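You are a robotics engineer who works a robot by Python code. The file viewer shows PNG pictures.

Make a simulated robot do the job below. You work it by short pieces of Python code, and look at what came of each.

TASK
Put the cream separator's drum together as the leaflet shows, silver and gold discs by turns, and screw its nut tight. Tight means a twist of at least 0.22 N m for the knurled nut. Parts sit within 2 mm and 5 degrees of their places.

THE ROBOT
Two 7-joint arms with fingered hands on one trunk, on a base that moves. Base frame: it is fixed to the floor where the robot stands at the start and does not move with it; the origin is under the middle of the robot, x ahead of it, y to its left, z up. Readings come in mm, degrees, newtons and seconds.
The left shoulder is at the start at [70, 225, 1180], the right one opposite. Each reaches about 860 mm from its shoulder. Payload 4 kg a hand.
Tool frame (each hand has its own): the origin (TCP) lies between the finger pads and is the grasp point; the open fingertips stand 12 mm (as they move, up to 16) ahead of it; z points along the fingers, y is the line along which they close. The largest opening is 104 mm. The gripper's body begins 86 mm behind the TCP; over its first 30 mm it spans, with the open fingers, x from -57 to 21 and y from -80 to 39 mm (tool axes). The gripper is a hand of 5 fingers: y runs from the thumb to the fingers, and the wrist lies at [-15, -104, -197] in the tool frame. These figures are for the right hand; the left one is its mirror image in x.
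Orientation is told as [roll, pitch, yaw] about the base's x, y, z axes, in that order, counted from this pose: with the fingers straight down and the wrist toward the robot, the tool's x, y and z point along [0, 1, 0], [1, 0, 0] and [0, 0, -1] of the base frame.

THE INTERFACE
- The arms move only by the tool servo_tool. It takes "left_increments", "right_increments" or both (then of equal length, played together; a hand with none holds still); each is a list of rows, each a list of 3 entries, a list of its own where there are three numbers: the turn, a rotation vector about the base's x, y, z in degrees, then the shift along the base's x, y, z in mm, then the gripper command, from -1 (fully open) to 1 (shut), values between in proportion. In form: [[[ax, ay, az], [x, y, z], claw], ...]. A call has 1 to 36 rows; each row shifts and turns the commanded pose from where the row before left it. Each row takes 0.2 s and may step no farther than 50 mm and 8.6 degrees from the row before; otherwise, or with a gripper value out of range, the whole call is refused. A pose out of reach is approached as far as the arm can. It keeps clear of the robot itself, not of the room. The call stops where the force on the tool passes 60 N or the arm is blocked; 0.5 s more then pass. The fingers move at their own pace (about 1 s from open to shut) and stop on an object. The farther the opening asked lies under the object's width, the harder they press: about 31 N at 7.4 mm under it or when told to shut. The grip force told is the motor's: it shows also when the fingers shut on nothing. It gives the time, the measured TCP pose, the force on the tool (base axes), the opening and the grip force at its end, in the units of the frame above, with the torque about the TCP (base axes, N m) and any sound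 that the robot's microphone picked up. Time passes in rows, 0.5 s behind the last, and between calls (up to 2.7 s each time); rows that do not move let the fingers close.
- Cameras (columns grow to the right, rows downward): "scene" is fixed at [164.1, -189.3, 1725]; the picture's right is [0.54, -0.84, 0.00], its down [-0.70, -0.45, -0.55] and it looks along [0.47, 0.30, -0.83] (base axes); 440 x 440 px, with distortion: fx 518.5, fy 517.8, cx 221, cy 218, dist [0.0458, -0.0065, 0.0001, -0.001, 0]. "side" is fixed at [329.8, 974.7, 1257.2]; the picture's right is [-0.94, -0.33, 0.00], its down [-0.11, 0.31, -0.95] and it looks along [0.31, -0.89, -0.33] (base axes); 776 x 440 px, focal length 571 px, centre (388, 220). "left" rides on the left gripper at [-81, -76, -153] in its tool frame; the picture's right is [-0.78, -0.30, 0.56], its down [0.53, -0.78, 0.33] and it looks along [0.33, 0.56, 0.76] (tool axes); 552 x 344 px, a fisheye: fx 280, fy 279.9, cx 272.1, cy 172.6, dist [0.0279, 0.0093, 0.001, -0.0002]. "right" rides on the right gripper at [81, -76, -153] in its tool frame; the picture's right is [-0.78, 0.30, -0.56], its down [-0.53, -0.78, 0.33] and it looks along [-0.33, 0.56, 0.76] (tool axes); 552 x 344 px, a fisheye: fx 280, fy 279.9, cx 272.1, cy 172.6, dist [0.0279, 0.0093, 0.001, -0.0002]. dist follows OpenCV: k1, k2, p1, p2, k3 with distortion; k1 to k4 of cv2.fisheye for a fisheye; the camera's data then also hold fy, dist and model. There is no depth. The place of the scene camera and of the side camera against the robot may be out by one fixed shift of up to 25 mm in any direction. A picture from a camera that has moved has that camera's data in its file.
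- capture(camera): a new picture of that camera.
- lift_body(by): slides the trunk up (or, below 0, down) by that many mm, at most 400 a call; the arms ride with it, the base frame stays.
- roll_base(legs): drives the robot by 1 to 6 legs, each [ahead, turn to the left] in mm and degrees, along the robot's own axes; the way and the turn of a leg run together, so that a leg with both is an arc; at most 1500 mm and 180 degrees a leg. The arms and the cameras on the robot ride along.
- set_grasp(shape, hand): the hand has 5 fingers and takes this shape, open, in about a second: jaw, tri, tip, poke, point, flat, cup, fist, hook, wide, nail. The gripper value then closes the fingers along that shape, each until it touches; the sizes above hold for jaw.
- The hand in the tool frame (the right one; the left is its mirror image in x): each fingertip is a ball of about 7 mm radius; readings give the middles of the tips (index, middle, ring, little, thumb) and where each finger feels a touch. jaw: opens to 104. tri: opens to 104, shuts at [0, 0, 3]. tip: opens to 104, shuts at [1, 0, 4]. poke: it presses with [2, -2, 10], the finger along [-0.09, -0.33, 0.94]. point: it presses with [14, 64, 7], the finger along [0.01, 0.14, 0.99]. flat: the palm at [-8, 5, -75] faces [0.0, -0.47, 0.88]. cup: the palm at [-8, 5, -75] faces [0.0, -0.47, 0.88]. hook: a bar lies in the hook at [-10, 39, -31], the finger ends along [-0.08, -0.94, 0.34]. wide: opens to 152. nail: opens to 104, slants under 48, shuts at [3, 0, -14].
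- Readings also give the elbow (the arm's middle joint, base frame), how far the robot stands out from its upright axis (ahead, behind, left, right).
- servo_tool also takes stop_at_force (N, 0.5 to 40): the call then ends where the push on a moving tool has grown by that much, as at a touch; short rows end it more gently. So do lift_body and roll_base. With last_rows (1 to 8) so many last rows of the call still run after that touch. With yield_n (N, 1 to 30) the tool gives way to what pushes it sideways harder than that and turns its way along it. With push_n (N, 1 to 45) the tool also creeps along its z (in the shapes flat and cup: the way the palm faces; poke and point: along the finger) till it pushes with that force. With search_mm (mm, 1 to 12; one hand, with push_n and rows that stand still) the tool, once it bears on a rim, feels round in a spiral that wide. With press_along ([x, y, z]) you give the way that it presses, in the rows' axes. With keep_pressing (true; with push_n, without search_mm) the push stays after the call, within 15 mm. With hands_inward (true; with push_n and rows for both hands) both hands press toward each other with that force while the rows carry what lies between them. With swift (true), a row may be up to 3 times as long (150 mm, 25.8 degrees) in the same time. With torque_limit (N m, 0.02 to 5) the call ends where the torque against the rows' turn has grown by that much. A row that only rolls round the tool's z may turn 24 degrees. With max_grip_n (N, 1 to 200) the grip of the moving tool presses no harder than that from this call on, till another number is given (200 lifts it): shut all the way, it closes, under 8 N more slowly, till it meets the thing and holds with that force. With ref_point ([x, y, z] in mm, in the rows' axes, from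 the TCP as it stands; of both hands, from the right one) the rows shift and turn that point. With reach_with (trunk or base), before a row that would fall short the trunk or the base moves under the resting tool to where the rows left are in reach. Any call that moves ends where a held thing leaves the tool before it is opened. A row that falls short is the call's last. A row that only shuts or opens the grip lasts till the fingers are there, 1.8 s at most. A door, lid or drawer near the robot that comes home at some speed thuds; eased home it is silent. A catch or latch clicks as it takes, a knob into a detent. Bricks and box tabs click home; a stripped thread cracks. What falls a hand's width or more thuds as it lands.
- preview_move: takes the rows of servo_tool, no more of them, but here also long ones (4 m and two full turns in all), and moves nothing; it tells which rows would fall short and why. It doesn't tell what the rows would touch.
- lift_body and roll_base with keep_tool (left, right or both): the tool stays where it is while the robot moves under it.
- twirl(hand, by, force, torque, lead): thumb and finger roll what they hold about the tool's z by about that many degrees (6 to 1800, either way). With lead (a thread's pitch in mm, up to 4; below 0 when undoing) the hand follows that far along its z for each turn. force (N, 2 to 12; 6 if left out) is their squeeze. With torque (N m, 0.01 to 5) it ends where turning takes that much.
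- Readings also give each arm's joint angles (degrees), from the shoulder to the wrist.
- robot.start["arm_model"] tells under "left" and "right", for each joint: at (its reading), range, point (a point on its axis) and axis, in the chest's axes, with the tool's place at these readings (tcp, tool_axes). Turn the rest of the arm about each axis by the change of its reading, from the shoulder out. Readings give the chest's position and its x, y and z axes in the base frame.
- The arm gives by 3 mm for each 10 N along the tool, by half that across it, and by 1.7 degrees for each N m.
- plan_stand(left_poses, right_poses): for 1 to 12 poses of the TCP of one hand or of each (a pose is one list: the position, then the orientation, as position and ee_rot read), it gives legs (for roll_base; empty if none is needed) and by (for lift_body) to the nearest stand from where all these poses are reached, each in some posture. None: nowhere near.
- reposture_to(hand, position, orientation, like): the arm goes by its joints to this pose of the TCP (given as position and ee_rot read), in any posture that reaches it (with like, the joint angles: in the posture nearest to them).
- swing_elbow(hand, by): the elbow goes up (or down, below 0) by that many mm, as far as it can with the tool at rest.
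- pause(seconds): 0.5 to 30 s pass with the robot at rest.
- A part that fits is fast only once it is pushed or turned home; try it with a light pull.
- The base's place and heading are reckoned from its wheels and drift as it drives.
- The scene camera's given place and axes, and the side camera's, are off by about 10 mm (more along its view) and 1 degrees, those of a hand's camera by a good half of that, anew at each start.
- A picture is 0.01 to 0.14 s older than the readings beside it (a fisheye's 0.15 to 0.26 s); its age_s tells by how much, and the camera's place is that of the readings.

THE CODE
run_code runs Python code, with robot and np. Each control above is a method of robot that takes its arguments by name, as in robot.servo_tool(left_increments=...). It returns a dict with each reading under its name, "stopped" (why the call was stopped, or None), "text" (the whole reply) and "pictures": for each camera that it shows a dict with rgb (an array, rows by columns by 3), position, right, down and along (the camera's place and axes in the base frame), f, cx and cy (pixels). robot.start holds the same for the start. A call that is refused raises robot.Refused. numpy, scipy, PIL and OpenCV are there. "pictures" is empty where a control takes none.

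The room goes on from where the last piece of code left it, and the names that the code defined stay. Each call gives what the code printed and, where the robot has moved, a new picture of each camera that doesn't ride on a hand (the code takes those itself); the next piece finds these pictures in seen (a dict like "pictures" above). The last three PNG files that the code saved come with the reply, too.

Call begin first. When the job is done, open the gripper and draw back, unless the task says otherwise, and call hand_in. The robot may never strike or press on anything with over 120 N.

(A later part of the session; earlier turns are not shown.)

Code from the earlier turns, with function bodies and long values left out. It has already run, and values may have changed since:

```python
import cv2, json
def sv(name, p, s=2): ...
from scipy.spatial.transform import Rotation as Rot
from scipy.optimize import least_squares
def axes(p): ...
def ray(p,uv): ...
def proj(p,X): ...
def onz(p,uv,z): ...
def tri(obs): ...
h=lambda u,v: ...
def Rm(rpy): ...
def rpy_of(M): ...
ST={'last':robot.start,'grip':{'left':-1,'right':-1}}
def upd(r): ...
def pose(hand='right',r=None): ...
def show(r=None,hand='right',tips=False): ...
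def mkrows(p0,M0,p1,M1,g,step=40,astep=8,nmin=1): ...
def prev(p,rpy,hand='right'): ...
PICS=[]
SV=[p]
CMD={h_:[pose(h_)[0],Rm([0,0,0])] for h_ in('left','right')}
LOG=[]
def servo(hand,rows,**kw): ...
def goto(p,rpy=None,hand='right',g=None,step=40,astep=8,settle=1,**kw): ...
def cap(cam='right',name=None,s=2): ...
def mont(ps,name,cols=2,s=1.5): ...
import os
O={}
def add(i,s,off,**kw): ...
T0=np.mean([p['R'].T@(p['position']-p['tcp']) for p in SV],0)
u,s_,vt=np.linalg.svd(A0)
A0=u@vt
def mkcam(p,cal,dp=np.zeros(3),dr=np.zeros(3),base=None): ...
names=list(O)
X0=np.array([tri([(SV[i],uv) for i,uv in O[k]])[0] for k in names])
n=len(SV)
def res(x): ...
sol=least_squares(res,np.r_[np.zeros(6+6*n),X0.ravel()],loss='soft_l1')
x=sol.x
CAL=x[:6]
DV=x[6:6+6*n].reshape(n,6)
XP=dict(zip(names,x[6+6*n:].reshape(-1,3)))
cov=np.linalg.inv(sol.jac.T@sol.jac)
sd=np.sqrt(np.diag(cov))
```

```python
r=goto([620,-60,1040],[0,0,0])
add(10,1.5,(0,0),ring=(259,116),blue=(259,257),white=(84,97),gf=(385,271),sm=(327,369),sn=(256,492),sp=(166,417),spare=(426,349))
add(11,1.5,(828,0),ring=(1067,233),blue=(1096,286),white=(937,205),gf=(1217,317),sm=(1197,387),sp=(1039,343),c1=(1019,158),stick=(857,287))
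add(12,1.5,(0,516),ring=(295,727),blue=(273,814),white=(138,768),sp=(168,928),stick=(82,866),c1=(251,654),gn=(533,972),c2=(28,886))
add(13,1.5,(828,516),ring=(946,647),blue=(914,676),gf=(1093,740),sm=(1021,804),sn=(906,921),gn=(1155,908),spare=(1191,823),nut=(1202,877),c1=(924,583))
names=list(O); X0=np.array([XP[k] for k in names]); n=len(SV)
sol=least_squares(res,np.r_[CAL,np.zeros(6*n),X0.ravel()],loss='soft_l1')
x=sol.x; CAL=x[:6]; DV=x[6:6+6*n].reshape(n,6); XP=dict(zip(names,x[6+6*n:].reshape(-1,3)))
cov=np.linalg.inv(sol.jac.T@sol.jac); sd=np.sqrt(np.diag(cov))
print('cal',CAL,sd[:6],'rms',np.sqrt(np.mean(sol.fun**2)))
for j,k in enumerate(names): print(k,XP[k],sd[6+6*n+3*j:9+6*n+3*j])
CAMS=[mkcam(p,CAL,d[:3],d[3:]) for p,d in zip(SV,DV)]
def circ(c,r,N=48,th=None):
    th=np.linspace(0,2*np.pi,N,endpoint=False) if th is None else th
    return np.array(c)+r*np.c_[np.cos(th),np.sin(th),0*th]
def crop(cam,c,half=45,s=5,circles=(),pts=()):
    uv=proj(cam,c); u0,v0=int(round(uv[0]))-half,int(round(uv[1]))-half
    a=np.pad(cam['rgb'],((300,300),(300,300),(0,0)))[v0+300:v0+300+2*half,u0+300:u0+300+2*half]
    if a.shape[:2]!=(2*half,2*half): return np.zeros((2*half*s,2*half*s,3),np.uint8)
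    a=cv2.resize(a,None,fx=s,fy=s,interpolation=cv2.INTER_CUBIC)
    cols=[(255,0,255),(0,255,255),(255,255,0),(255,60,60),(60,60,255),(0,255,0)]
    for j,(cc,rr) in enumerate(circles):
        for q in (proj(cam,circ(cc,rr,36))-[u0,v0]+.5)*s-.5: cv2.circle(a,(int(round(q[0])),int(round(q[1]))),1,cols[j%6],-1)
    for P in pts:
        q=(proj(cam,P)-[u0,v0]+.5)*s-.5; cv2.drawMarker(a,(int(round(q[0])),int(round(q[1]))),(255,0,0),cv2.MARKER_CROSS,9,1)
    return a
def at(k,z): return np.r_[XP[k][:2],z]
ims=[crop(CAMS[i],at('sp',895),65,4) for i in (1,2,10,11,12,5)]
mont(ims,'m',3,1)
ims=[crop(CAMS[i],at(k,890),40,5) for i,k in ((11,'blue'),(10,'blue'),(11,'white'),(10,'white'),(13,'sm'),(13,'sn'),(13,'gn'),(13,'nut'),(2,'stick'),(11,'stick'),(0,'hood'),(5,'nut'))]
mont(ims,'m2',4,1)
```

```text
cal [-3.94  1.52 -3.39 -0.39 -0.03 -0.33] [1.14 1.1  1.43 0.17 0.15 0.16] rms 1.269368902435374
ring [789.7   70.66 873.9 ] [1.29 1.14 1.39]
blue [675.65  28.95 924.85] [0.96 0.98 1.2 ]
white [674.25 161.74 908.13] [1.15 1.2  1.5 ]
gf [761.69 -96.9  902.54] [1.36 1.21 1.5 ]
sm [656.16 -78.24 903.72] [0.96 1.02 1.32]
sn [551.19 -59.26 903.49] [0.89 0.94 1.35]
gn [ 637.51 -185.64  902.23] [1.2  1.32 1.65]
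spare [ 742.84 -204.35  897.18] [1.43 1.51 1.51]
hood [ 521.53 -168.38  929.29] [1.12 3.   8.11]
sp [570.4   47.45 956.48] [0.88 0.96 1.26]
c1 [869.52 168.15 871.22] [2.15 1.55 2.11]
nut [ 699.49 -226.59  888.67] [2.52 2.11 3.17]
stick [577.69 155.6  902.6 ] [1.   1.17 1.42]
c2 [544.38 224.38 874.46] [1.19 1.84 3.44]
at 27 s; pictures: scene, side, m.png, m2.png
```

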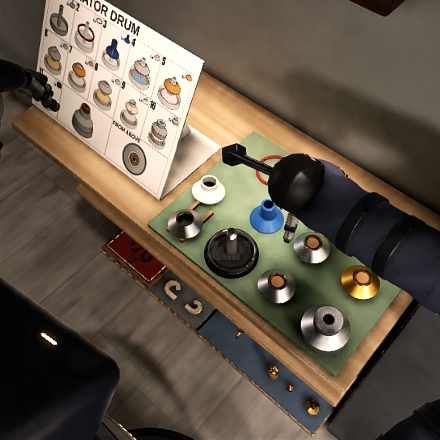

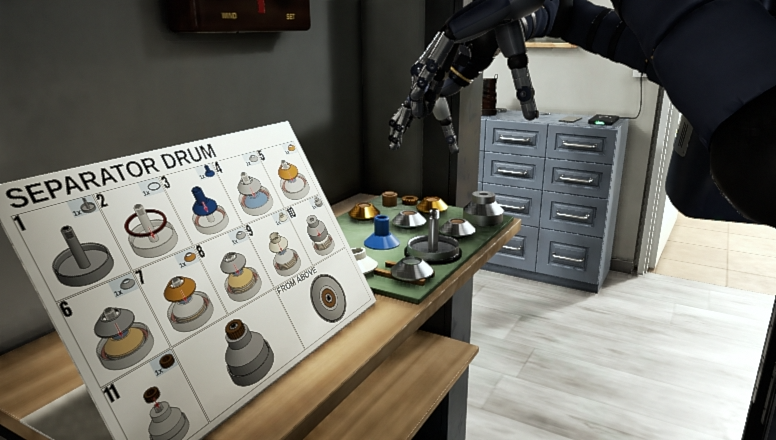

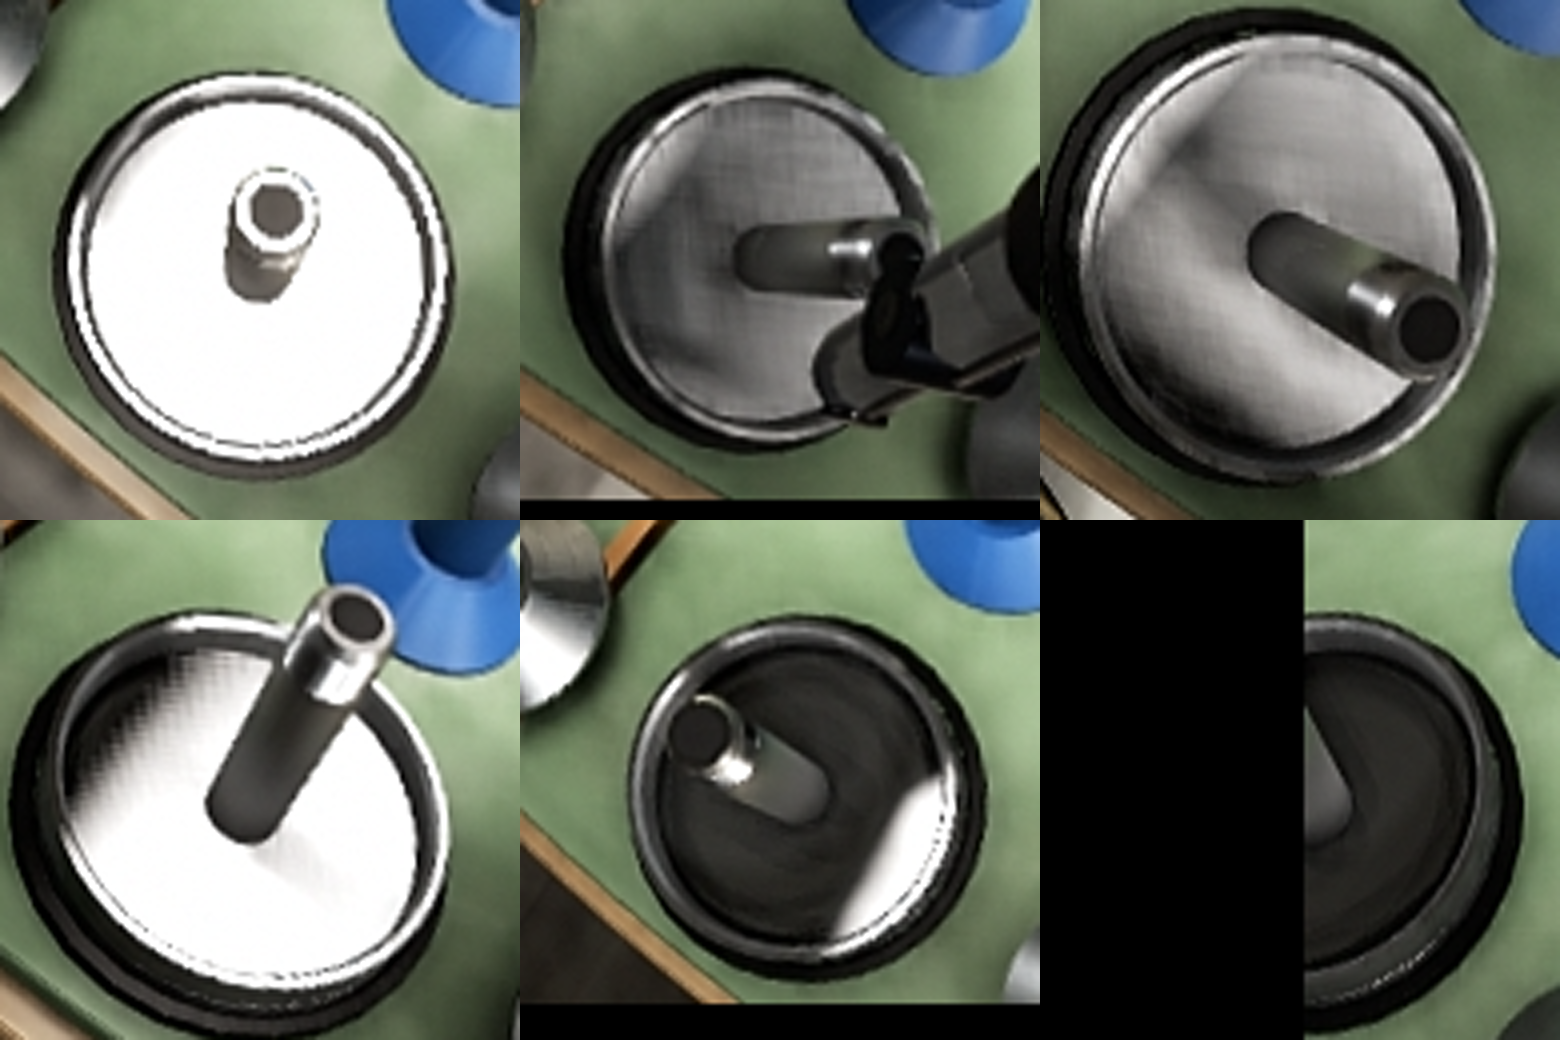

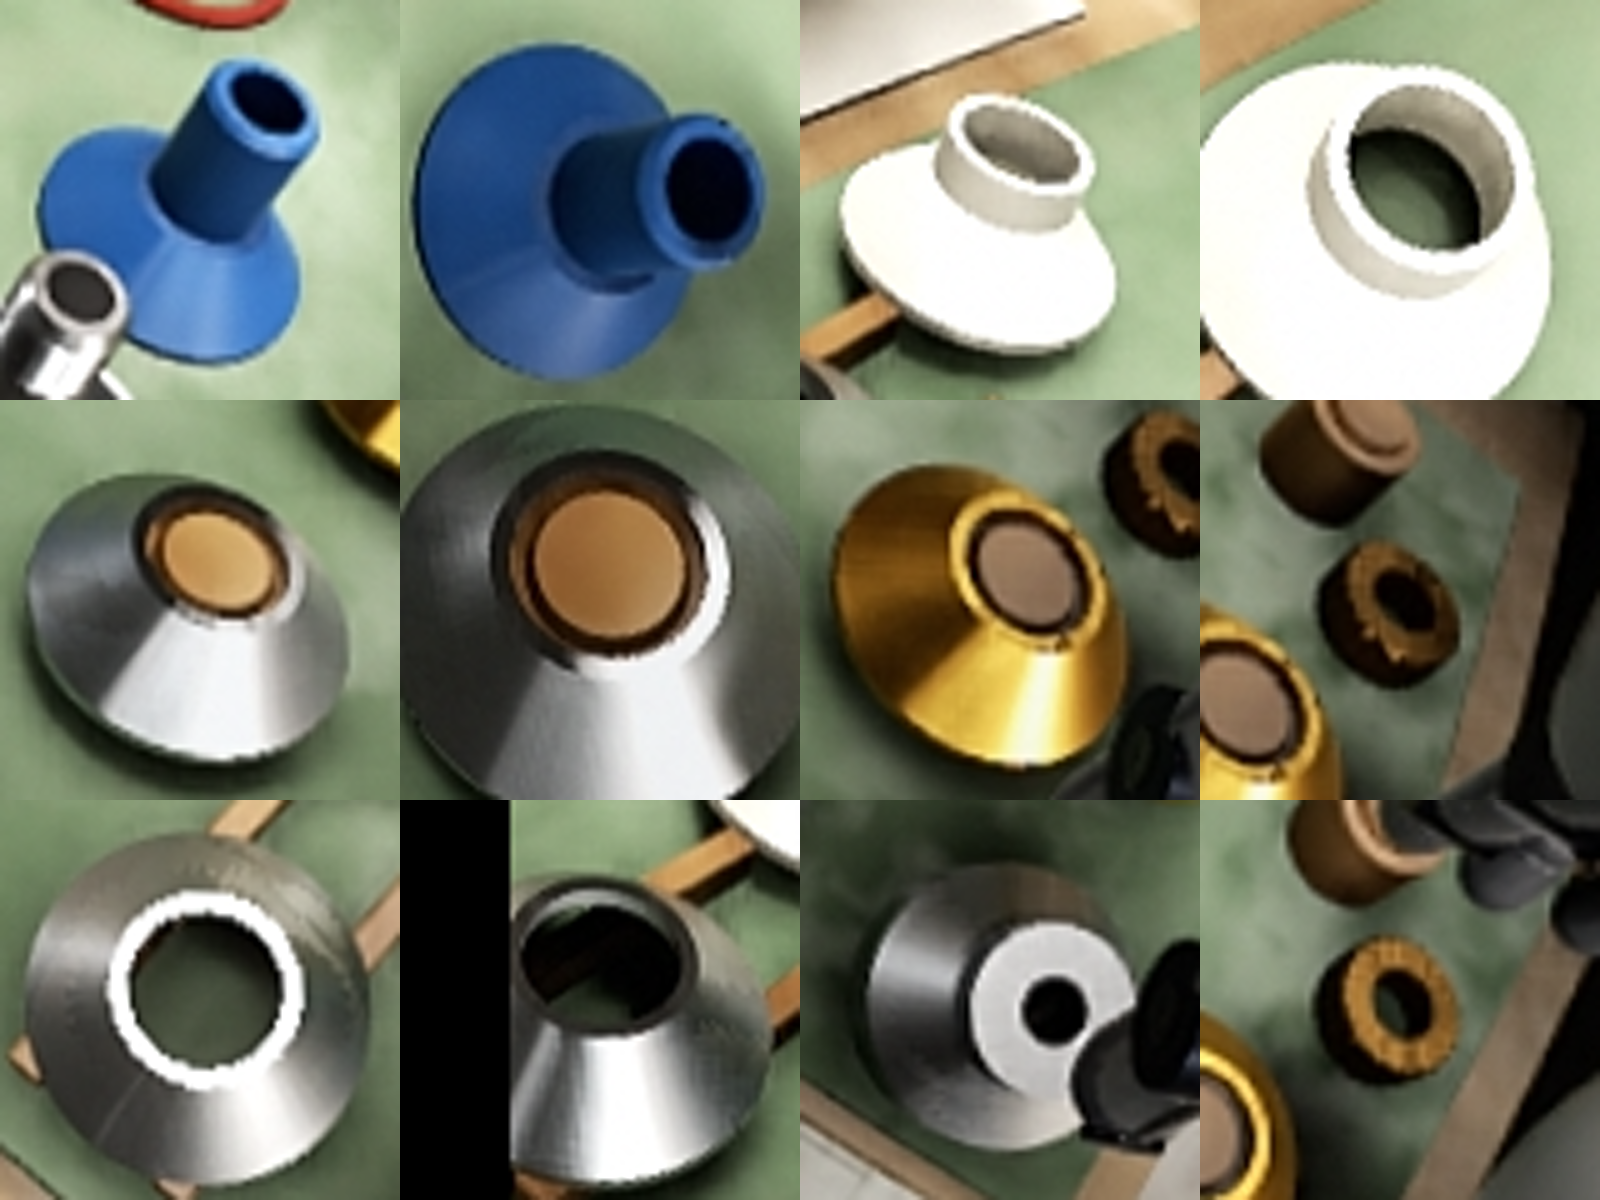

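```python
from scipy.ndimage import map_coordinates, gaussian_filter
HM=np.zeros((344,552),np.uint8)
cv2.fillPoly(HM,[(np.array([(535,300),(600,250),(710,222),(800,255),(990,430),(1104,420),(1104,688),(840,688),(740,560),(620,620),(540,650),(455,662),(432,620),(470,555),(540,510),(590,420),(640,385),(570,360)])/2).astype(np.int32)],1)
def lin(cam):
    if 'lin' not in cam: cam['lin']=gaussian_filter(cam['rgb'].astype(float),(0.5,0.5,0))
    return cam['lin']
def cpts(cam,c,th):
    # c: x,y,zlow,zhigh,r,kind(+1 outer silhouette, -1 hole)
    x,y,zl,zh,r=c[:5]; nx,ny=np.cos(th),np.sin(th)
    face=((cam['position'][0]-x-r*nx)*nx+(cam['position'][1]-y-r*ny)*ny)>0
    return np.c_[x+r*nx,y+r*ny,np.where(face,zl,zh)]
def isgreen(c): return (c[...,1]>1.06*c[...,0]+2)&(c[...,1]>1.10*c[...,2]+2)
def edges(cam,c,mode,w=2.5,N=72,mask=HM,minG=6):
    th=np.linspace(0,2*np.pi,N,endpoint=False)
    P=cpts(cam,c,th); uv=proj(cam,P)
    tg=proj(cam,P+0.1*np.c_[-np.sin(th),np.cos(th),0*th])-uv; nr=np.c_[tg[:,1],-tg[:,0]]; nr/=np.linalg.norm(nr,axis=1)[:,None]
    out=proj(cam,P+0.1*np.c_[np.cos(th),np.sin(th),0*th])-uv; nr*=np.sign((nr*out).sum(1))[:,None]
    ts=np.arange(-w-2,w+2.01,0.25); Q=uv[:,None]+ts[None,:,None]*nr[:,None]
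    H,W=cam['rgb'].shape[:2]
    ok=(Q[...,0].min(1)>1)&(Q[...,0].max(1)<W-2)&(Q[...,1].min(1)>1)&(Q[...,1].max(1)<H-2)
    if mask is not None: ok&=map_coordinates(mask,[uv[:,1],uv[:,0]],order=0,mode='nearest')==0
    im=lin(cam); C=np.stack([map_coordinates(im[...,k],[Q[...,1],Q[...,0]],order=1,mode='nearest') for k in range(3)],-1)
    D=(C[:,4:]-C[:,:-4]); t2=ts[2:-2]
    if mode=='darkin': G=D.mean(-1)
    elif mode=='darkout': G=-D.mean(-1)
    else: G=np.linalg.norm(D,axis=-1)/1.7
    G=np.where(np.abs(t2)<=w,G,-1); o=[]
    for i in np.where(ok)[0]:
        j=np.argmax(G[i])
        if G[i,j]<minG or abs(t2[j])>w-0.2: continue
        a,b=max(j-4,0),min(j+5,len(t2)); g=np.clip(G[i,a:b]-0.5*G[i,j],0,None); t=(g*t2[a:b]).sum()/g.sum()
        jo=min(j+2+8,len(ts)-1); ji=max(j+2-8,0)
        if mode=='sil' and not(isgreen(C[i,jo]) and not isgreen(C[i,ji])): continue
        if mode=='silin' and not(isgreen(C[i,ji]) and not isgreen(C[i,jo])): continue
        o.append((th[i],*(uv[i]+t*nr[i]),*nr[i]))
    return np.array(o).reshape(-1,5)
def eres(cam,c,E): return ((proj(cam,cpts(cam,c,E[:,0])).reshape(-1,2)-E[:,1:3])*E[:,3:5]).sum(1)
def fitc(cams,c0,mode,free=(0,1,2,3,4),flat=False,ws=(5,3.5,2.5,2),mask=HM,verbose=True):
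    c=np.array(c0,float); free=list(free)
    def mk(v):
        d=c.copy(); d[free]=v
        if flat: d[3]=d[2]
        return d
    if flat and 3 in free: free.remove(3)
    for w in ws:
        Es=[(cam,edges(cam,c,mode,w,mask=mask)) for cam in cams]; Es=[e for e in Es if len(e[1])>5]
        if not Es: print('no edges'); return c
        s=least_squares(lambda v:np.r_[np.concatenate([eres(cam,mk(v),E) for cam,E in Es]),(v-c[free])*0.02],c[free],loss='cauchy',f_scale=0.5); c=mk(s.x)
    if verbose: print(c,'n',len(s.fun),'views',len(Es),'mad',round(float(np.median(np.abs(s.fun))),2))
    return c
CI={}
def F(name,k,zl,zh,r,mode,flat=False,**kw):
    print(name,end=' '); CI[name]=(fitc(CAMS,[*XP[k][:2],zl,zh,r],mode,flat=flat,**kw),mode,flat,k)
F('ring_o','ring',873,876,38,'sil'); F('ring_i','ring',876,873,32,'silin')
F('blue_rim','blue',872,874,31,'sil'); F('blue_hole','blue',925,925,9,'darkin',True,ws=(3,2,2))
for k in ('gf','sm','sn','gn','stick'): F(k+'_rim',k,880,884,33,'sil')
F('white_rim','white',876,880,33,'sil')
F('hood_rim','hood',873,890,41,'sil'); F('hood_hole','hood',929,929,9,'darkin',True,ws=(3,2,2))
F('holder','sp',873,878,52,'sil'); F('sp_top','sp',956,956,6,'darkin',True,ws=(3,2,2))
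F('nut','nut',873,888,16,'sil')
```

```text
ring_o [790.2   70.6  874.04 877.18  42.02] n 673 views 14 mad 0.19
ring_i [790.4   70.59 877.03 873.94  35.35] n 642 views 13 mad 0.19
blue_rim [675.39  28.55 873.14 875.51  34.14] n 820 views 14 mad 0.2
blue_hole [675.28  28.51 925.5  925.5    9.45] n 901 views 13 mad 0.19
gf_rim [760.86 -96.75 883.79 886.94  33.94] n 435 views 11 mad 0.18
sm_rim [656.25 -78.06 885.81 886.64  34.15] n 571 views 13 mad 0.27
sn_rim [551.34 -59.35 886.2  886.64  34.21] n 392 views 12 mad 0.27
gn_rim [ 637.04 -185.17  884.14  885.99   34.57] n 211 views 10 mad 0.27
stick_rim [577.05 155.95 885.46 886.94  34.03] n 370 views 11 mad 0.33
white_rim [669.77 161.44 882.24 878.52  34.04] n 515 views 11 mad 0.49
hood_rim [ 520.91 -167.6   899.41  898.89   41.76] n 121 views 4 mad 0.17
hood_hole [ 521.28 -169.88  926.83  926.83    9.5 ] n 131 views 2 mad 0.07
holder [570.5   47.28 873.9  878.45  52.1 ] n 620 views 14 mad 0.36
sp_top [570.5   47.18 957.72 957.72   5.29] n 497 views 8 mad 0.38
nut [ 701.93 -228.48  874.56  886.44   18.18] n 175 views 6 mad 0.17
at 27 s; pictures: none, as the robot has not moved
```

```python
use=['ring_o','ring_i','blue_rim','blue_hole','gf_rim','sm_rim','sn_rim','gn_rim','stick_rim','holder','sp_top','hood_hole','hood_rim','nut']
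for it in range(2):
    EE=[(i,j,edges(CAMS[i],CI[k][0],CI[k][1],2)) for i in range(n) for j,k in enumerate(use)]; EE=[e for e in EE if len(e[2])>8]
    C0=np.array([CI[k][0] for k in use])
    def unpack(x):
        C=x[6+6*n:].reshape(-1,5).copy()
        for j,k in enumerate(use):
            if CI[k][2]: C[j,3]=C[j,2]
        return x[:6],x[6:6+6*n].reshape(n,6),C
    def res2(x):
        cal,dv,C=unpack(x); cams=[mkcam(p,cal,d[:3],d[3:]) for p,d in zip(SV,dv)]
        e=np.concatenate([eres(cams[i],C[j],E) for i,j,E in EE])
        e=np.sign(e)*np.sqrt(0.25*np.log1p((e/0.5)**2))/0.6
        return np.r_[e,(dv[:,:3]/0.65).ravel(),(dv[:,3:]/0.1).ravel(),cal[:3]/5,cal[3:]/0.7,(x[6+6*n:]-C0.ravel())*0.1]
    sol=least_squares(res2,np.r_[CAL,DV.ravel(),C0.ravel()],max_nfev=12)
    CAL,DV,C=unpack(sol.x); CAMS=[mkcam(p,CAL,d[:3],d[3:]) for p,d in zip(SV,DV)]
    for j,k in enumerate(use): CI[k]=(C[j],)+CI[k][1:]
    sd=np.sqrt(np.diag(np.linalg.inv(sol.jac.T@sol.jac)))
    print('cal',CAL,sd[:6],np.median(np.abs(sol.fun))*0.6)
for j,k in enumerate(use): print(k,C[j],sd[6+6*n+5*j:11+6*n+5*j])
for i,p in enumerate(SV): print(i,DV[i],(p['tcp']+DV[i,:3]-p['cmd']) if 'cmd' in p else '')
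SP=CI['holder'][0][:2]
cs=[((*SP,895),47),((*SP,895),44),((*SP,879),43),((*SP,879),8.5),((*SP,957),8.5),((*SP,942),8.5)]
mont([crop(CAMS[i],at('sp',900),70,5,cs) for i in (1,10,11,12)],'m',2,1)
```

```text
cal [-3.71  2.55 -4.65 -0.23 -0.05 -0.36] [0.54 0.56 0.87 0.08 0.07 0.08] 0.10448455971786241
cal [-3.69  2.58 -4.69 -0.22 -0.06 -0.37] [0.54 0.56 0.87 0.08 0.07 0.08] 0.10189648077840806
ring_o [790.95  70.18 874.96 877.79  42.14] [0.7  0.63 0.79 0.82 0.12]
ring_i [791.11  70.15 877.7  874.74  35.35] [0.7  0.63 0.8  0.81 0.11]
blue_rim [676.    28.31 873.66 876.48  34.12] [0.55 0.53 0.75 0.76 0.08]
blue_hole [676.03  28.33 926.39 926.39   9.46] [ 0.54  0.52  0.72 10.    0.03]
gf_rim [761.38 -97.45 884.55 887.57  34.07] [0.66 0.6  0.8  0.81 0.11]
sm_rim [656.63 -78.48 887.06 887.28  34.22] [0.54 0.52 0.75 0.77 0.09]
sn_rim [551.67 -59.41 886.22 887.4   34.21] [0.5  0.5  0.8  0.78 0.09]
gn_rim [ 637.25 -185.52  884.56  887.32   34.33] [0.59 0.63 0.89 0.91 0.18]
stick_rim [577.85 156.09 886.27 887.02  34.09] [0.57 0.61 0.81 0.81 0.1 ]
holder [571.14  47.33 874.53 879.75  52.11] [0.51 0.52 0.81 0.79 0.12]
sp_top [571.1   47.32 958.93 958.93   5.32] [ 0.5   0.51  0.73 10.    0.03]
hood_hole [ 521.68 -169.61  928.93  928.93    9.47] [ 0.56  0.77  1.62 10.    0.08]
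hood_rim [ 521.55 -168.83  897.07  896.83   41.95] [0.57 0.63 1.29 1.11 0.2 ]
nut [ 702.33 -229.58  874.85  886.71   18.22] [0.69 0.74 0.91 0.89 0.18]
0 [ 2.62  0.09 -1.19 -0.07 -0.02 -0.04] 
1 [ 0.12  0.54 -0.69 -0.07  0.06 -0.02] 
2 [-0.57 -0.47  0.72 -0.05 -0.01 -0.03] 
3 [ 0.92 -0.08 -0.99  0.02  0.06  0.1 ] 
4 [ 0.05  1.27  0.41  0.02 -0.03  0.04] [0.95 0.07 0.71]
5 [-0.86 -1.41  1.2   0.09 -0.16 -0.05] [ 0.44 -1.51  0.4 ]
6 [ 0.13 -0.52  0.19 -0.09  0.05  0.05] [ 0.63 -0.12 -0.31]
7 [-1.34  0.64  0.56  0.02  0.01  0.11] [1.56 0.74 0.46]
8 [-0.17 -1.22 -0.7   0.14 -0.06 -0.09] [ 0.23 -1.42  0.3 ]
9 [-1.41  0.75 -0.21  0.1  -0.    0.01] [-0.01  0.55  0.89]
10 [ 1.17  0.53 -0.03 -0.11  0.06 -0.02] [ 0.47 -0.17  0.67]
11 [ 0.11 -0.23 -0.62 -0.18 -0.   -0.11] [ 0.91 -0.23  0.58]
12 [-0.46  0.46  1.13  0.1   0.07 -0.01] [-0.06  0.06  0.53]
13 [-0.3  -0.34  0.21  0.11 -0.14 -0.  ] [ 0.6  -0.24  0.81]
at 27 s; pictures: m.png
```

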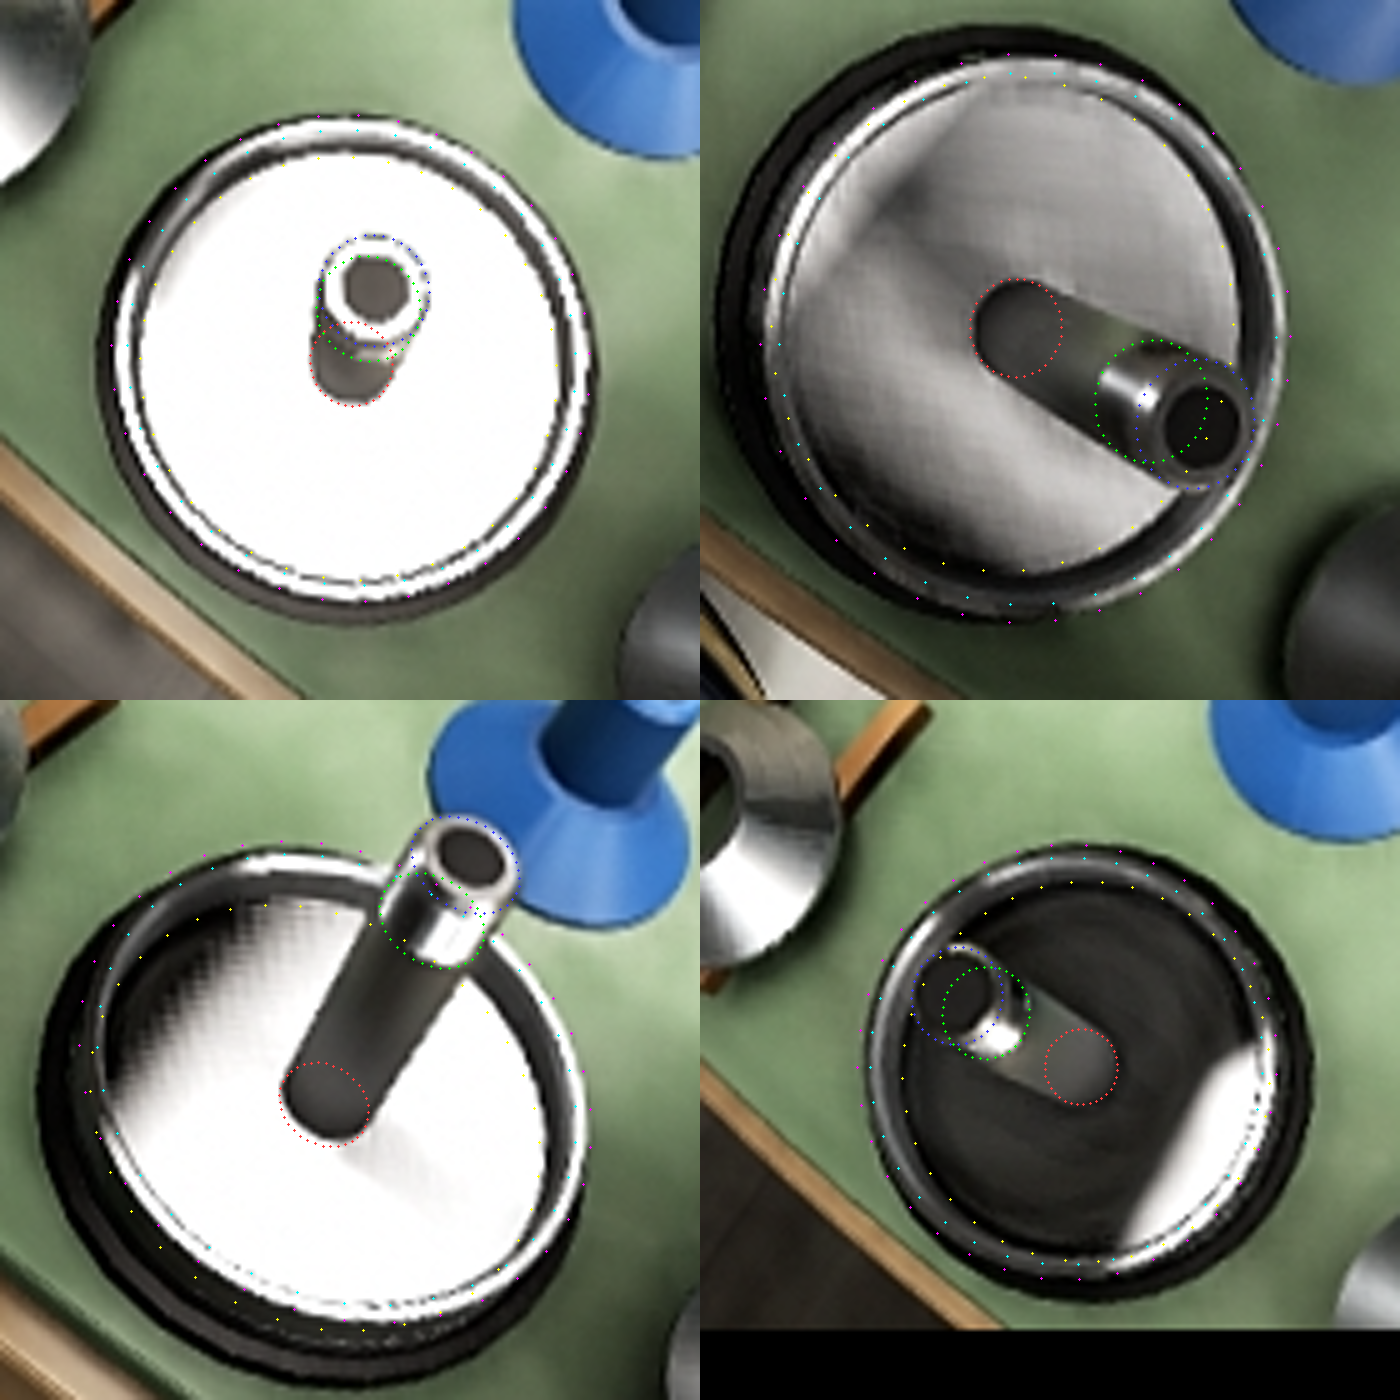

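```python
r=goto([640,-20,1040],[0,0,0])
r=upd(robot.set_grasp(shape='tri',hand='right')); ST['grip']['right']=-1
def grip(g,hand='right',n=1,**kw): return servo(hand,[[[0,0,0],[0,0,0],float(g)]]*n,**kw)
ps=[]
for g in (-1,-0.6,-0.3,0.0,0.5):
    r=grip(g,n=2); print(g,r['right_gripper_width'],r['right_fingertips']); ps.append(cap())
ps.append(cv2.resize(crop(CAMS[3],at('ring',876),43,4),(344,344)))
ps[-1]=np.pad(ps[-1],((0,0),(0,208),(0,0)))
mont(ps,'m')
```

```text
-1 102.2 [[7.8, 58.3, 2.9], [-9.5, 58.7, 4.1], [-25.3, -7.0, -54.4], [-36.8, -7.6, -62.0], [-0.2, -59.8, 2.0]]
-0.6 82.3 [[8.7, 48.4, 4.0], [-9.4, 49.0, 4.0], [-25.3, -7.0, -54.4], [-36.8, -7.6, -62.0], [-0.2, -49.2, 3.0]]
-0.3 67.3 [[8.7, 40.3, 3.8], [-8.4, 41.4, 3.9], [-24.8, -6.8, -56.0], [-35.4, -8.2, -62.0], [0.5, -40.7, 3.4]]
0.0 50.3 [[8.1, 32.9, 4.0], [-9.3, 33.2, 4.3], [-24.5, -7.0, -54.5], [-35.7, -8.1, -61.1], [0.5, -33.5, 3.1]]
0.5 24.3 [[9.0, 21.0, 4.3], [-9.2, 19.9, 3.2], [-24.9, -7.6, -56.7], [-37.6, -7.9, -61.8], [0.1, -21.1, 3.1]]
at 35 s; pictures: scene, side, m.png
```

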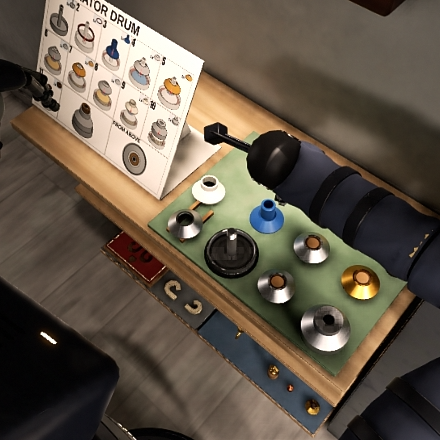

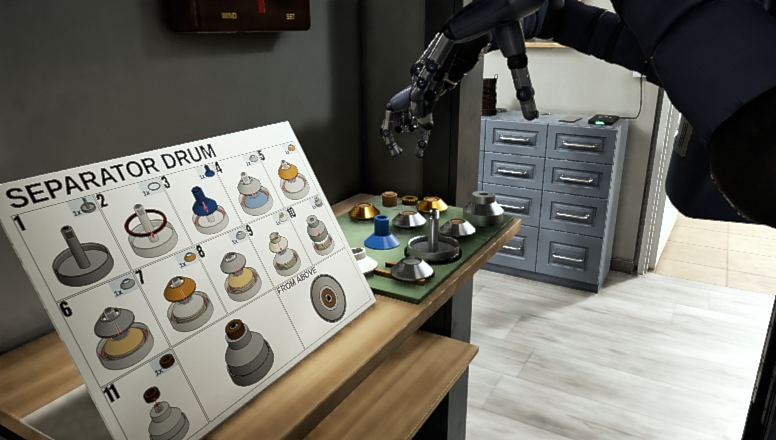

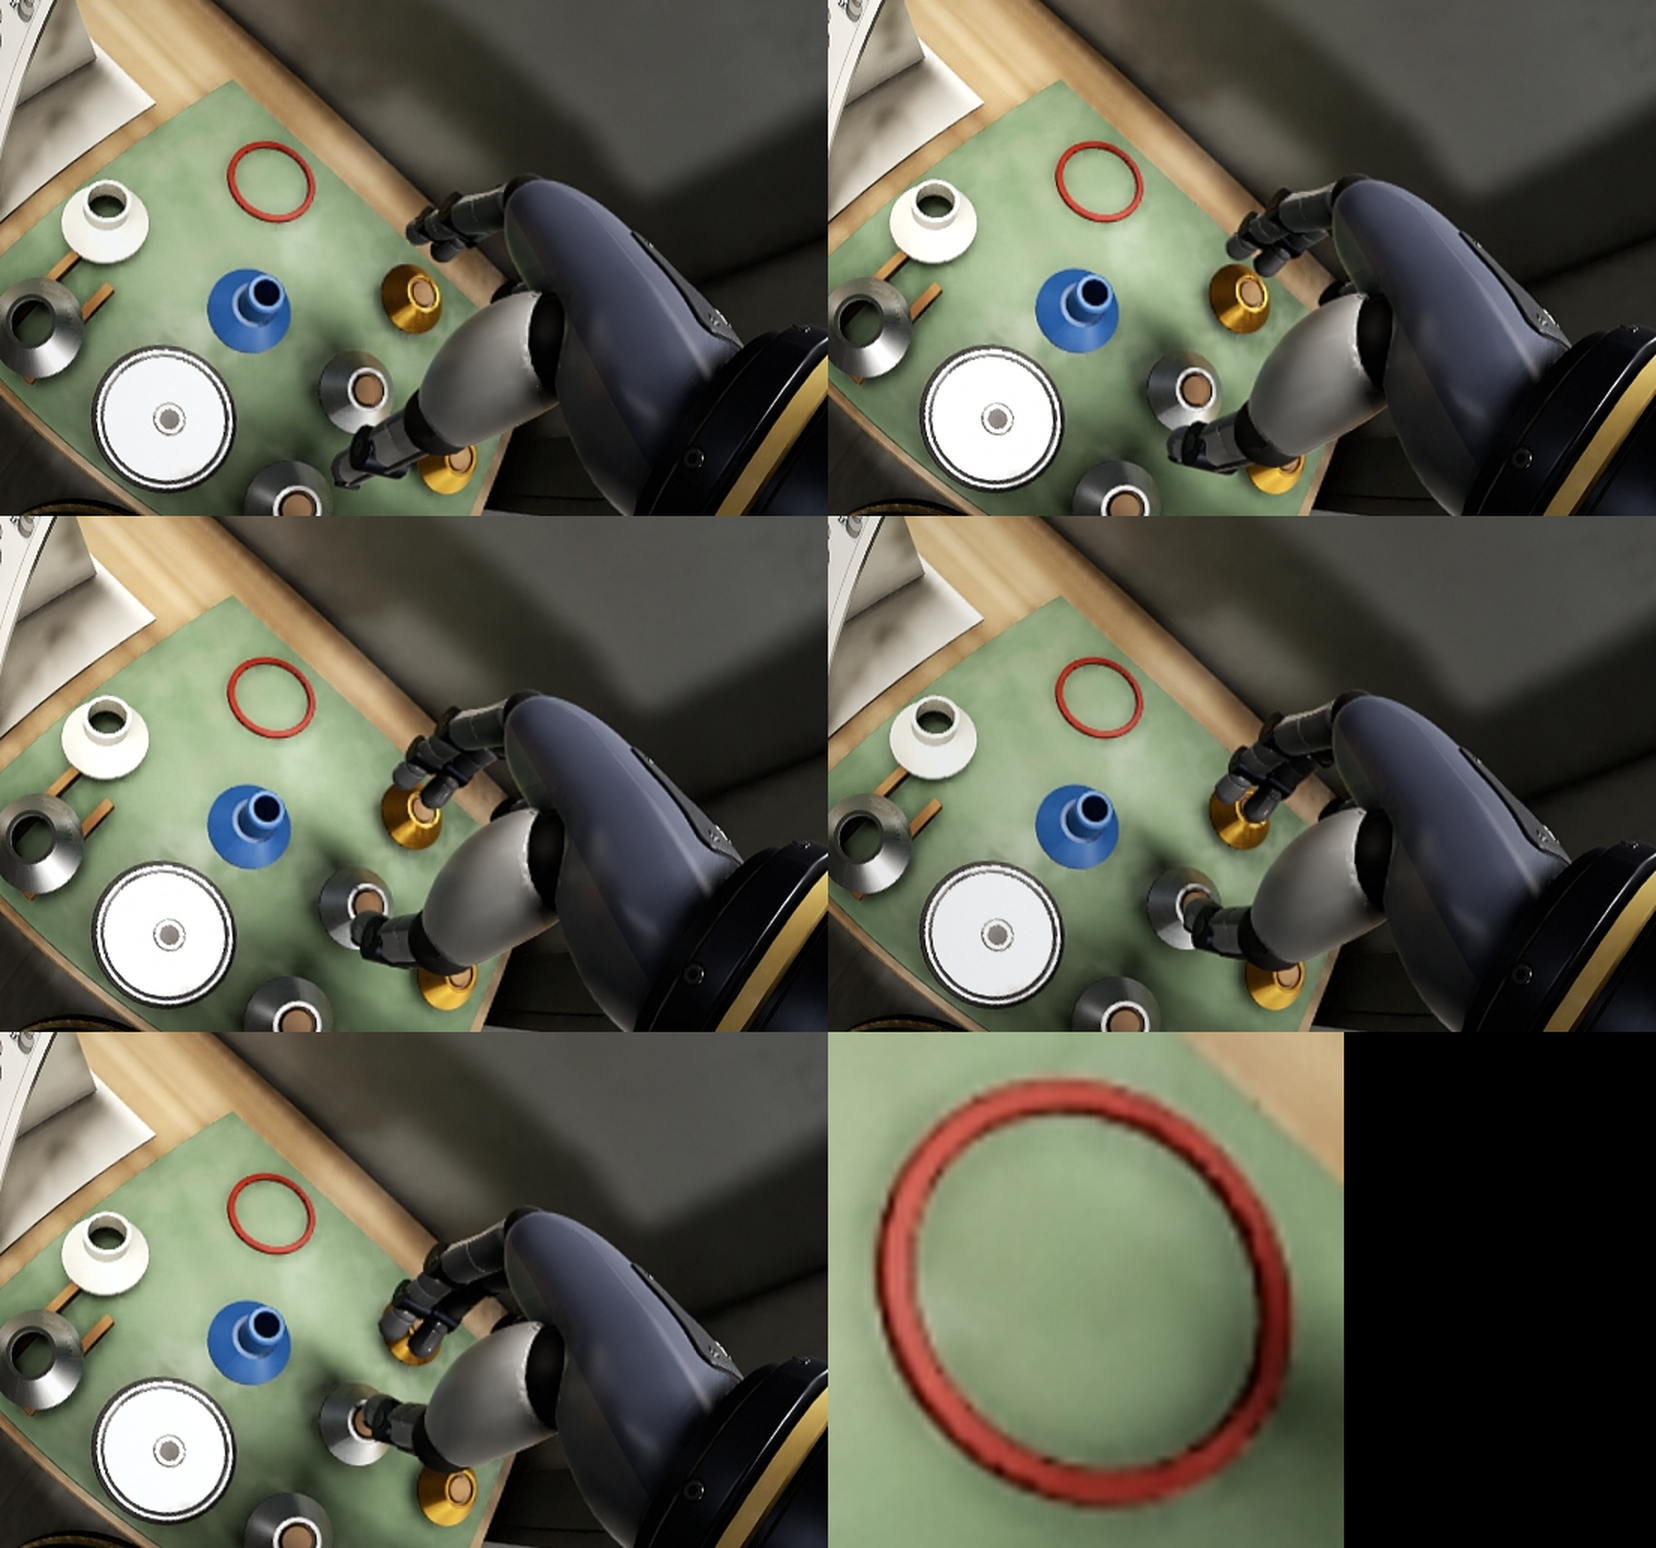

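```python
OFF=np.array([0.55,-0.2,0.5])   # true minus commanded
def rp(yaw,pitch=0,roll=0):  # tilt about the yawed axes
    return [roll,pitch,yaw]
def g_of(w): return float(np.clip(1-2*w/102.5,-1,1))
RING=np.array([791.0,70.2])
def ccam(p,usecmd=True):
    if usecmd and np.linalg.norm(p['cmd']+OFF-p['tcp'])<3: 
        return mkcam(p,CAL,base=(0.6*(p['cmd']+OFF)+0.4*p['tcp'],Rot.from_matrix([p['cmdR'],p['R']]).mean().as_matrix()))
    return mkcam(p,CAL)
r=goto([*(RING-OFF[:2]),990],[0,-0.6,20],g=-0.93); show(r)
r=goto([*(RING-OFF[:2]),895],step=25,settle=2); show(r,tips=True)
p=cap('right'); c=ccam(p)
fitc([c],CI['ring_o'][0],'sil',free=(0,1),mask=None)
sv('a',crop(c,[*RING,880],120,4,[((*RING,878),42)]),1)
```

```text
t 36.4 stop None pos [791.2, 70.2, 990.8] rot [0.0, -0.4, 20.0] F [0.0, -0.6, -1.0] T [0.02, -0.04, -0.02] w 97.0 gf 0.0
t 37.7 stop None pos [790.6, 71.0, 895.2] rot [0.0, -0.5, 20.0] F [-0.6, 0.2, 0.4] T [-0.01, -0.04, 0.0] w 97.0 gf 0.1
   right_mean force [0.25, 0.53, -0.3]
   right_fingertips [[9.1, 57.5, 2.6], [-8.1, 56.6, 3.7], [-24.9, -7.6, -56.7], [-37.6, -7.9, -61.8], [0.5, -57.5, 1.1]]
   right_joint angles [83.2, -3.8, -95.5, 41.0, -110.8, 48.6, -145.9]
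   right_elbow [464.7, -182.6, 1138.5]
   right joints allow a turn about the tool's z of [40.0, -10.0]
[790.95  69.31 874.96 877.79  42.14] n 35 views 1 mad 0.18
at 38 s; pictures: scene, side, a.png
```

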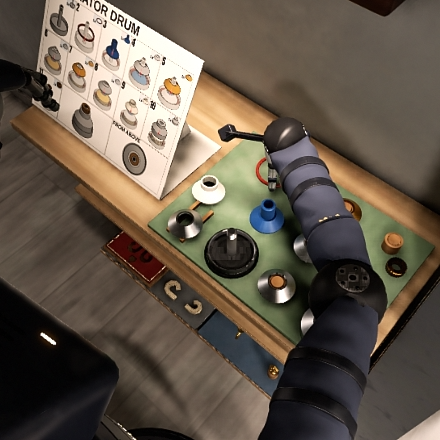

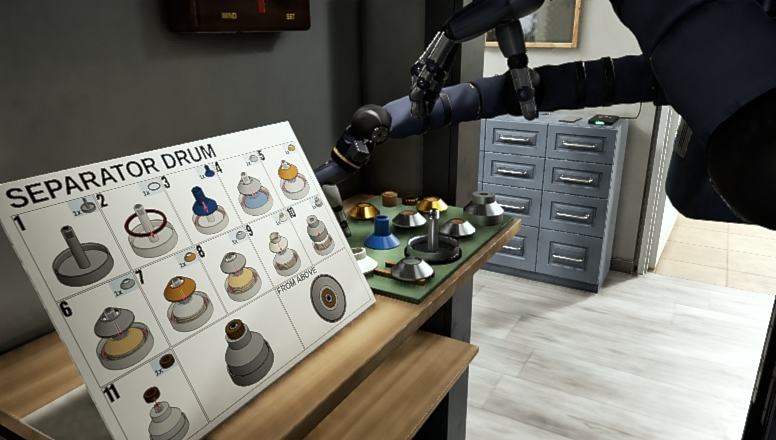

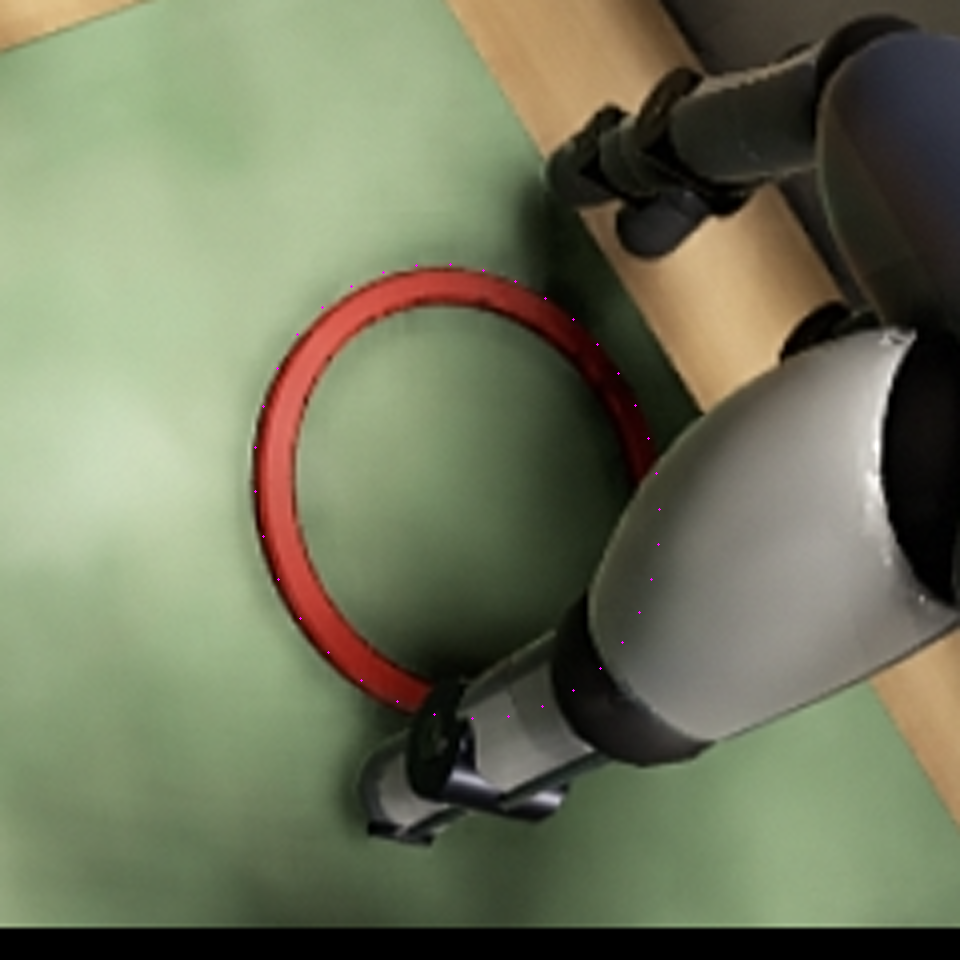

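```python
def down(dz,step=0.6,f=2.0,hand='right',g=None,**kw):
    g=ST['grip'][hand] if g is None else g
    n=int(np.ceil(abs(dz)/step)); rows=[[[0,0,0],[0,0,-dz/n],float(g)]]*n
    while rows:
        r=servo(hand,rows[:36],stop_at_force=f,**kw); rows=rows[36:]
        if r['stopped']: break
    return r
def extra(r,hand='right'):
    base={'t','left_position','left_ee_rot','left_wrist_force','left_torque','left_gripper_width','left_gripper_force','left_shape','left_fingertips','left_joint angles','left_elbow','right_position','right_ee_rot','right_wrist_force','right_torque','right_gripper_width','right_gripper_force','right_shape','right_joint angles','right_elbow','trunk travel left (down, up)','robot x, y, heading','stands out','chest position','chest axes'}
    for l in r['text'].split('\n'):
        k=l.split(':')[0]
        if k not in base and not k.startswith('left_mean') and 'joints allow' not in k: print('    |',l)
r=goto([790.4,69.9,890],g=-0.76,settle=2); show(r)
r=down(10,0.5,1.5); show(r); extra(r)
r=upd(robot.pause(seconds=0.6)); show(r); extra(r)
```

```text
t 38.4 stop None pos [791.6, 70.2, 889.5] rot [0.0, -0.5, 20.0] F [-0.4, -0.1, 0.0] T [-0.01, -0.03, -0.02] w 91.9 gf 0.0
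t 42.1 stop stopped in row 16 (right hand): the force on the tool changed by as much as was asked; the commanded pose now lies on the row's line, as far along as the tool got pos [790.7, 70.6, 883.1] rot [0.0, -0.7, 20.0] F [0.2, 0.1, 0.5] T [0.0, -0.06, -0.03] w 91.7 gf 0.1
    | right_fingertips: [[9.0, 52.4, 4.3], [-9.1, 52.8, 3.3], [-25.1, -6.6, -55.1], [-35.1, -8.2, -61.2], [-0.2, -54.1, 2.7]]
    | right_touch: [-, [-13.5, 56.1, 11.3], -, -, -]
    | stopped in row 16 (right hand): the force on the tool changed by as much as was asked; the commanded pose now lies on the row's line, as far along as the tool got
t 42.7 stop None pos [790.8, 71.1, 884.0] rot [0.1, -0.6, 20.0] F [-0.3, 0.3, 1.0] T [-0.03, -0.02, 0.0] w 91.5 gf 0.0
    | right_mean force: [0.53, -0.01, 0.96]
    | right_fingertips: [[9.0, 52.4, 4.3], [-9.1, 52.8, 3.3], [-25.1, -6.6, -55.1], [-35.1, -8.2, -61.2], [-0.2, -54.1, 2.7]]
    | right_touch: [-, [-13.8, 54.8, 11.6], -, -, -]
at 43 s; pictures: scene, side
```

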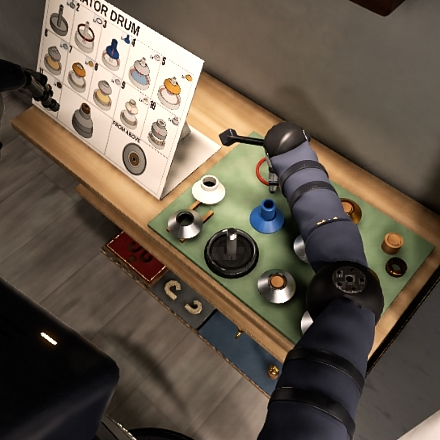

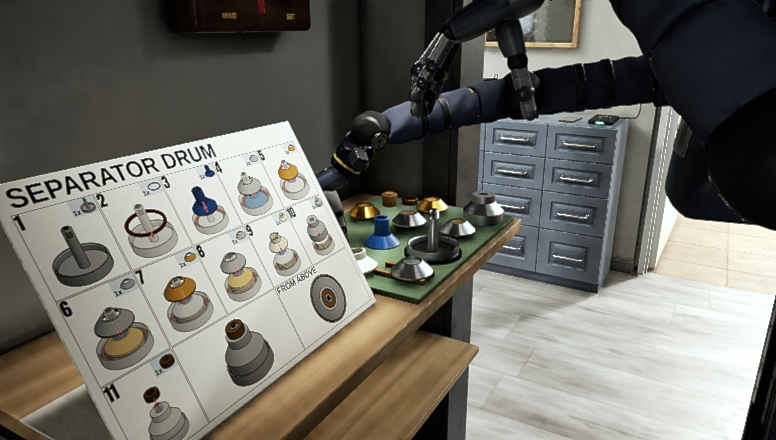

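```python
def servo(hand,rows,**kw):
    r=robot.servo_tool(**{hand+'_increments':rows},**kw); ST['grip'][hand]=rows[-1][2]; upd(r)
    p0,M=CMD[hand]; p=p0.copy()
    for a,d,g in rows:
        p=p+np.array(d); M=Rot.from_rotvec(a,degrees=True).as_matrix()@M
    pm,Mm=pose(hand); off=OFF if hand=='right' else 0; pm=pm-off
    if r['stopped'] and "row's line" in r['stopped'] and np.linalg.norm(p-p0)>0 and not ('push_n' in kw or 'yield_n' in kw):
        d=(p-p0)/np.linalg.norm(p-p0)
        if np.degrees(Rot.from_matrix(Mm@M.T).magnitude())>0.8: M=Mm
        CMD[hand]=[p0+d*np.dot(pm-p0,d),M]; LOG.append(None)
    elif r['stopped'] or 'push_n' in kw or 'yield_n' in kw or 'ref_point' in kw or np.linalg.norm(pm-p)>6:
        if np.degrees(Rot.from_matrix(Mm@M.T).magnitude())>0.8: M=Mm
        CMD[hand]=[pm,M]; LOG.append(None)
    else:
        CMD[hand]=[p,M]; LOG.append(pm-p)
    return r
CMD['right'][0]=np.array([790.4,69.9,882.9])
r=grip(1,n=3,max_grip_n=5); show(r); extra(r)
p1=cap()
r=goto(CMD['right'][0]+[0,0,15],step=4,settle=2); show(r); extra(r)
p2=cap()
mont([crop(ccam(p),[*RING,880],110,3.5) for p in (p1,p2)] if False else [crop(ccam(p),p['tcp'],110,4) for p in (p1,p2)],'m',2,1)
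```

```text
t 44.0 stop None pos [789.3, 70.5, 883.9] rot [0.1, -0.6, 20.0] F [-0.1, 0.1, 1.6] T [0.0, 0.0, -0.01] w 77.0 gf 4.8
    | right_mean force: [0.13, -0.11, 0.87]
    | right_fingertips: [[9.3, 46.6, 5.2], [-8.8, 44.9, 4.4], [-25.0, -7.1, -57.8], [-36.5, -8.4, -64.0], [0.6, -44.0, 2.8]]
    | right_touch: [[7.5, 42.0, 9.9], [-7.9, 40.4, 8.1], -, -, [0.5, -39.9, 8.2]]
t 45.2 stop stopped in row 4 (right hand): the held thing left the tool; the commanded pose is now the measured one pos [791.5, 69.3, 889.9] rot [0.1, -0.6, 20.0] F [0.0, -0.1, -0.8] T [0.0, 0.01, 0.02] w 51.2 gf 0.1
    | right_fingertips: [[8.3, 34.8, 3.4], [-9.9, 32.1, 4.1], [-24.7, -7.6, -55.8], [-36.7, -8.7, -62.0], [0.0, -31.6, 3.4]]
    | stopped in row 4 (right hand): the held thing left the tool; the commanded pose is now the measured one
at 46 s; pictures: scene, side, m.png
```

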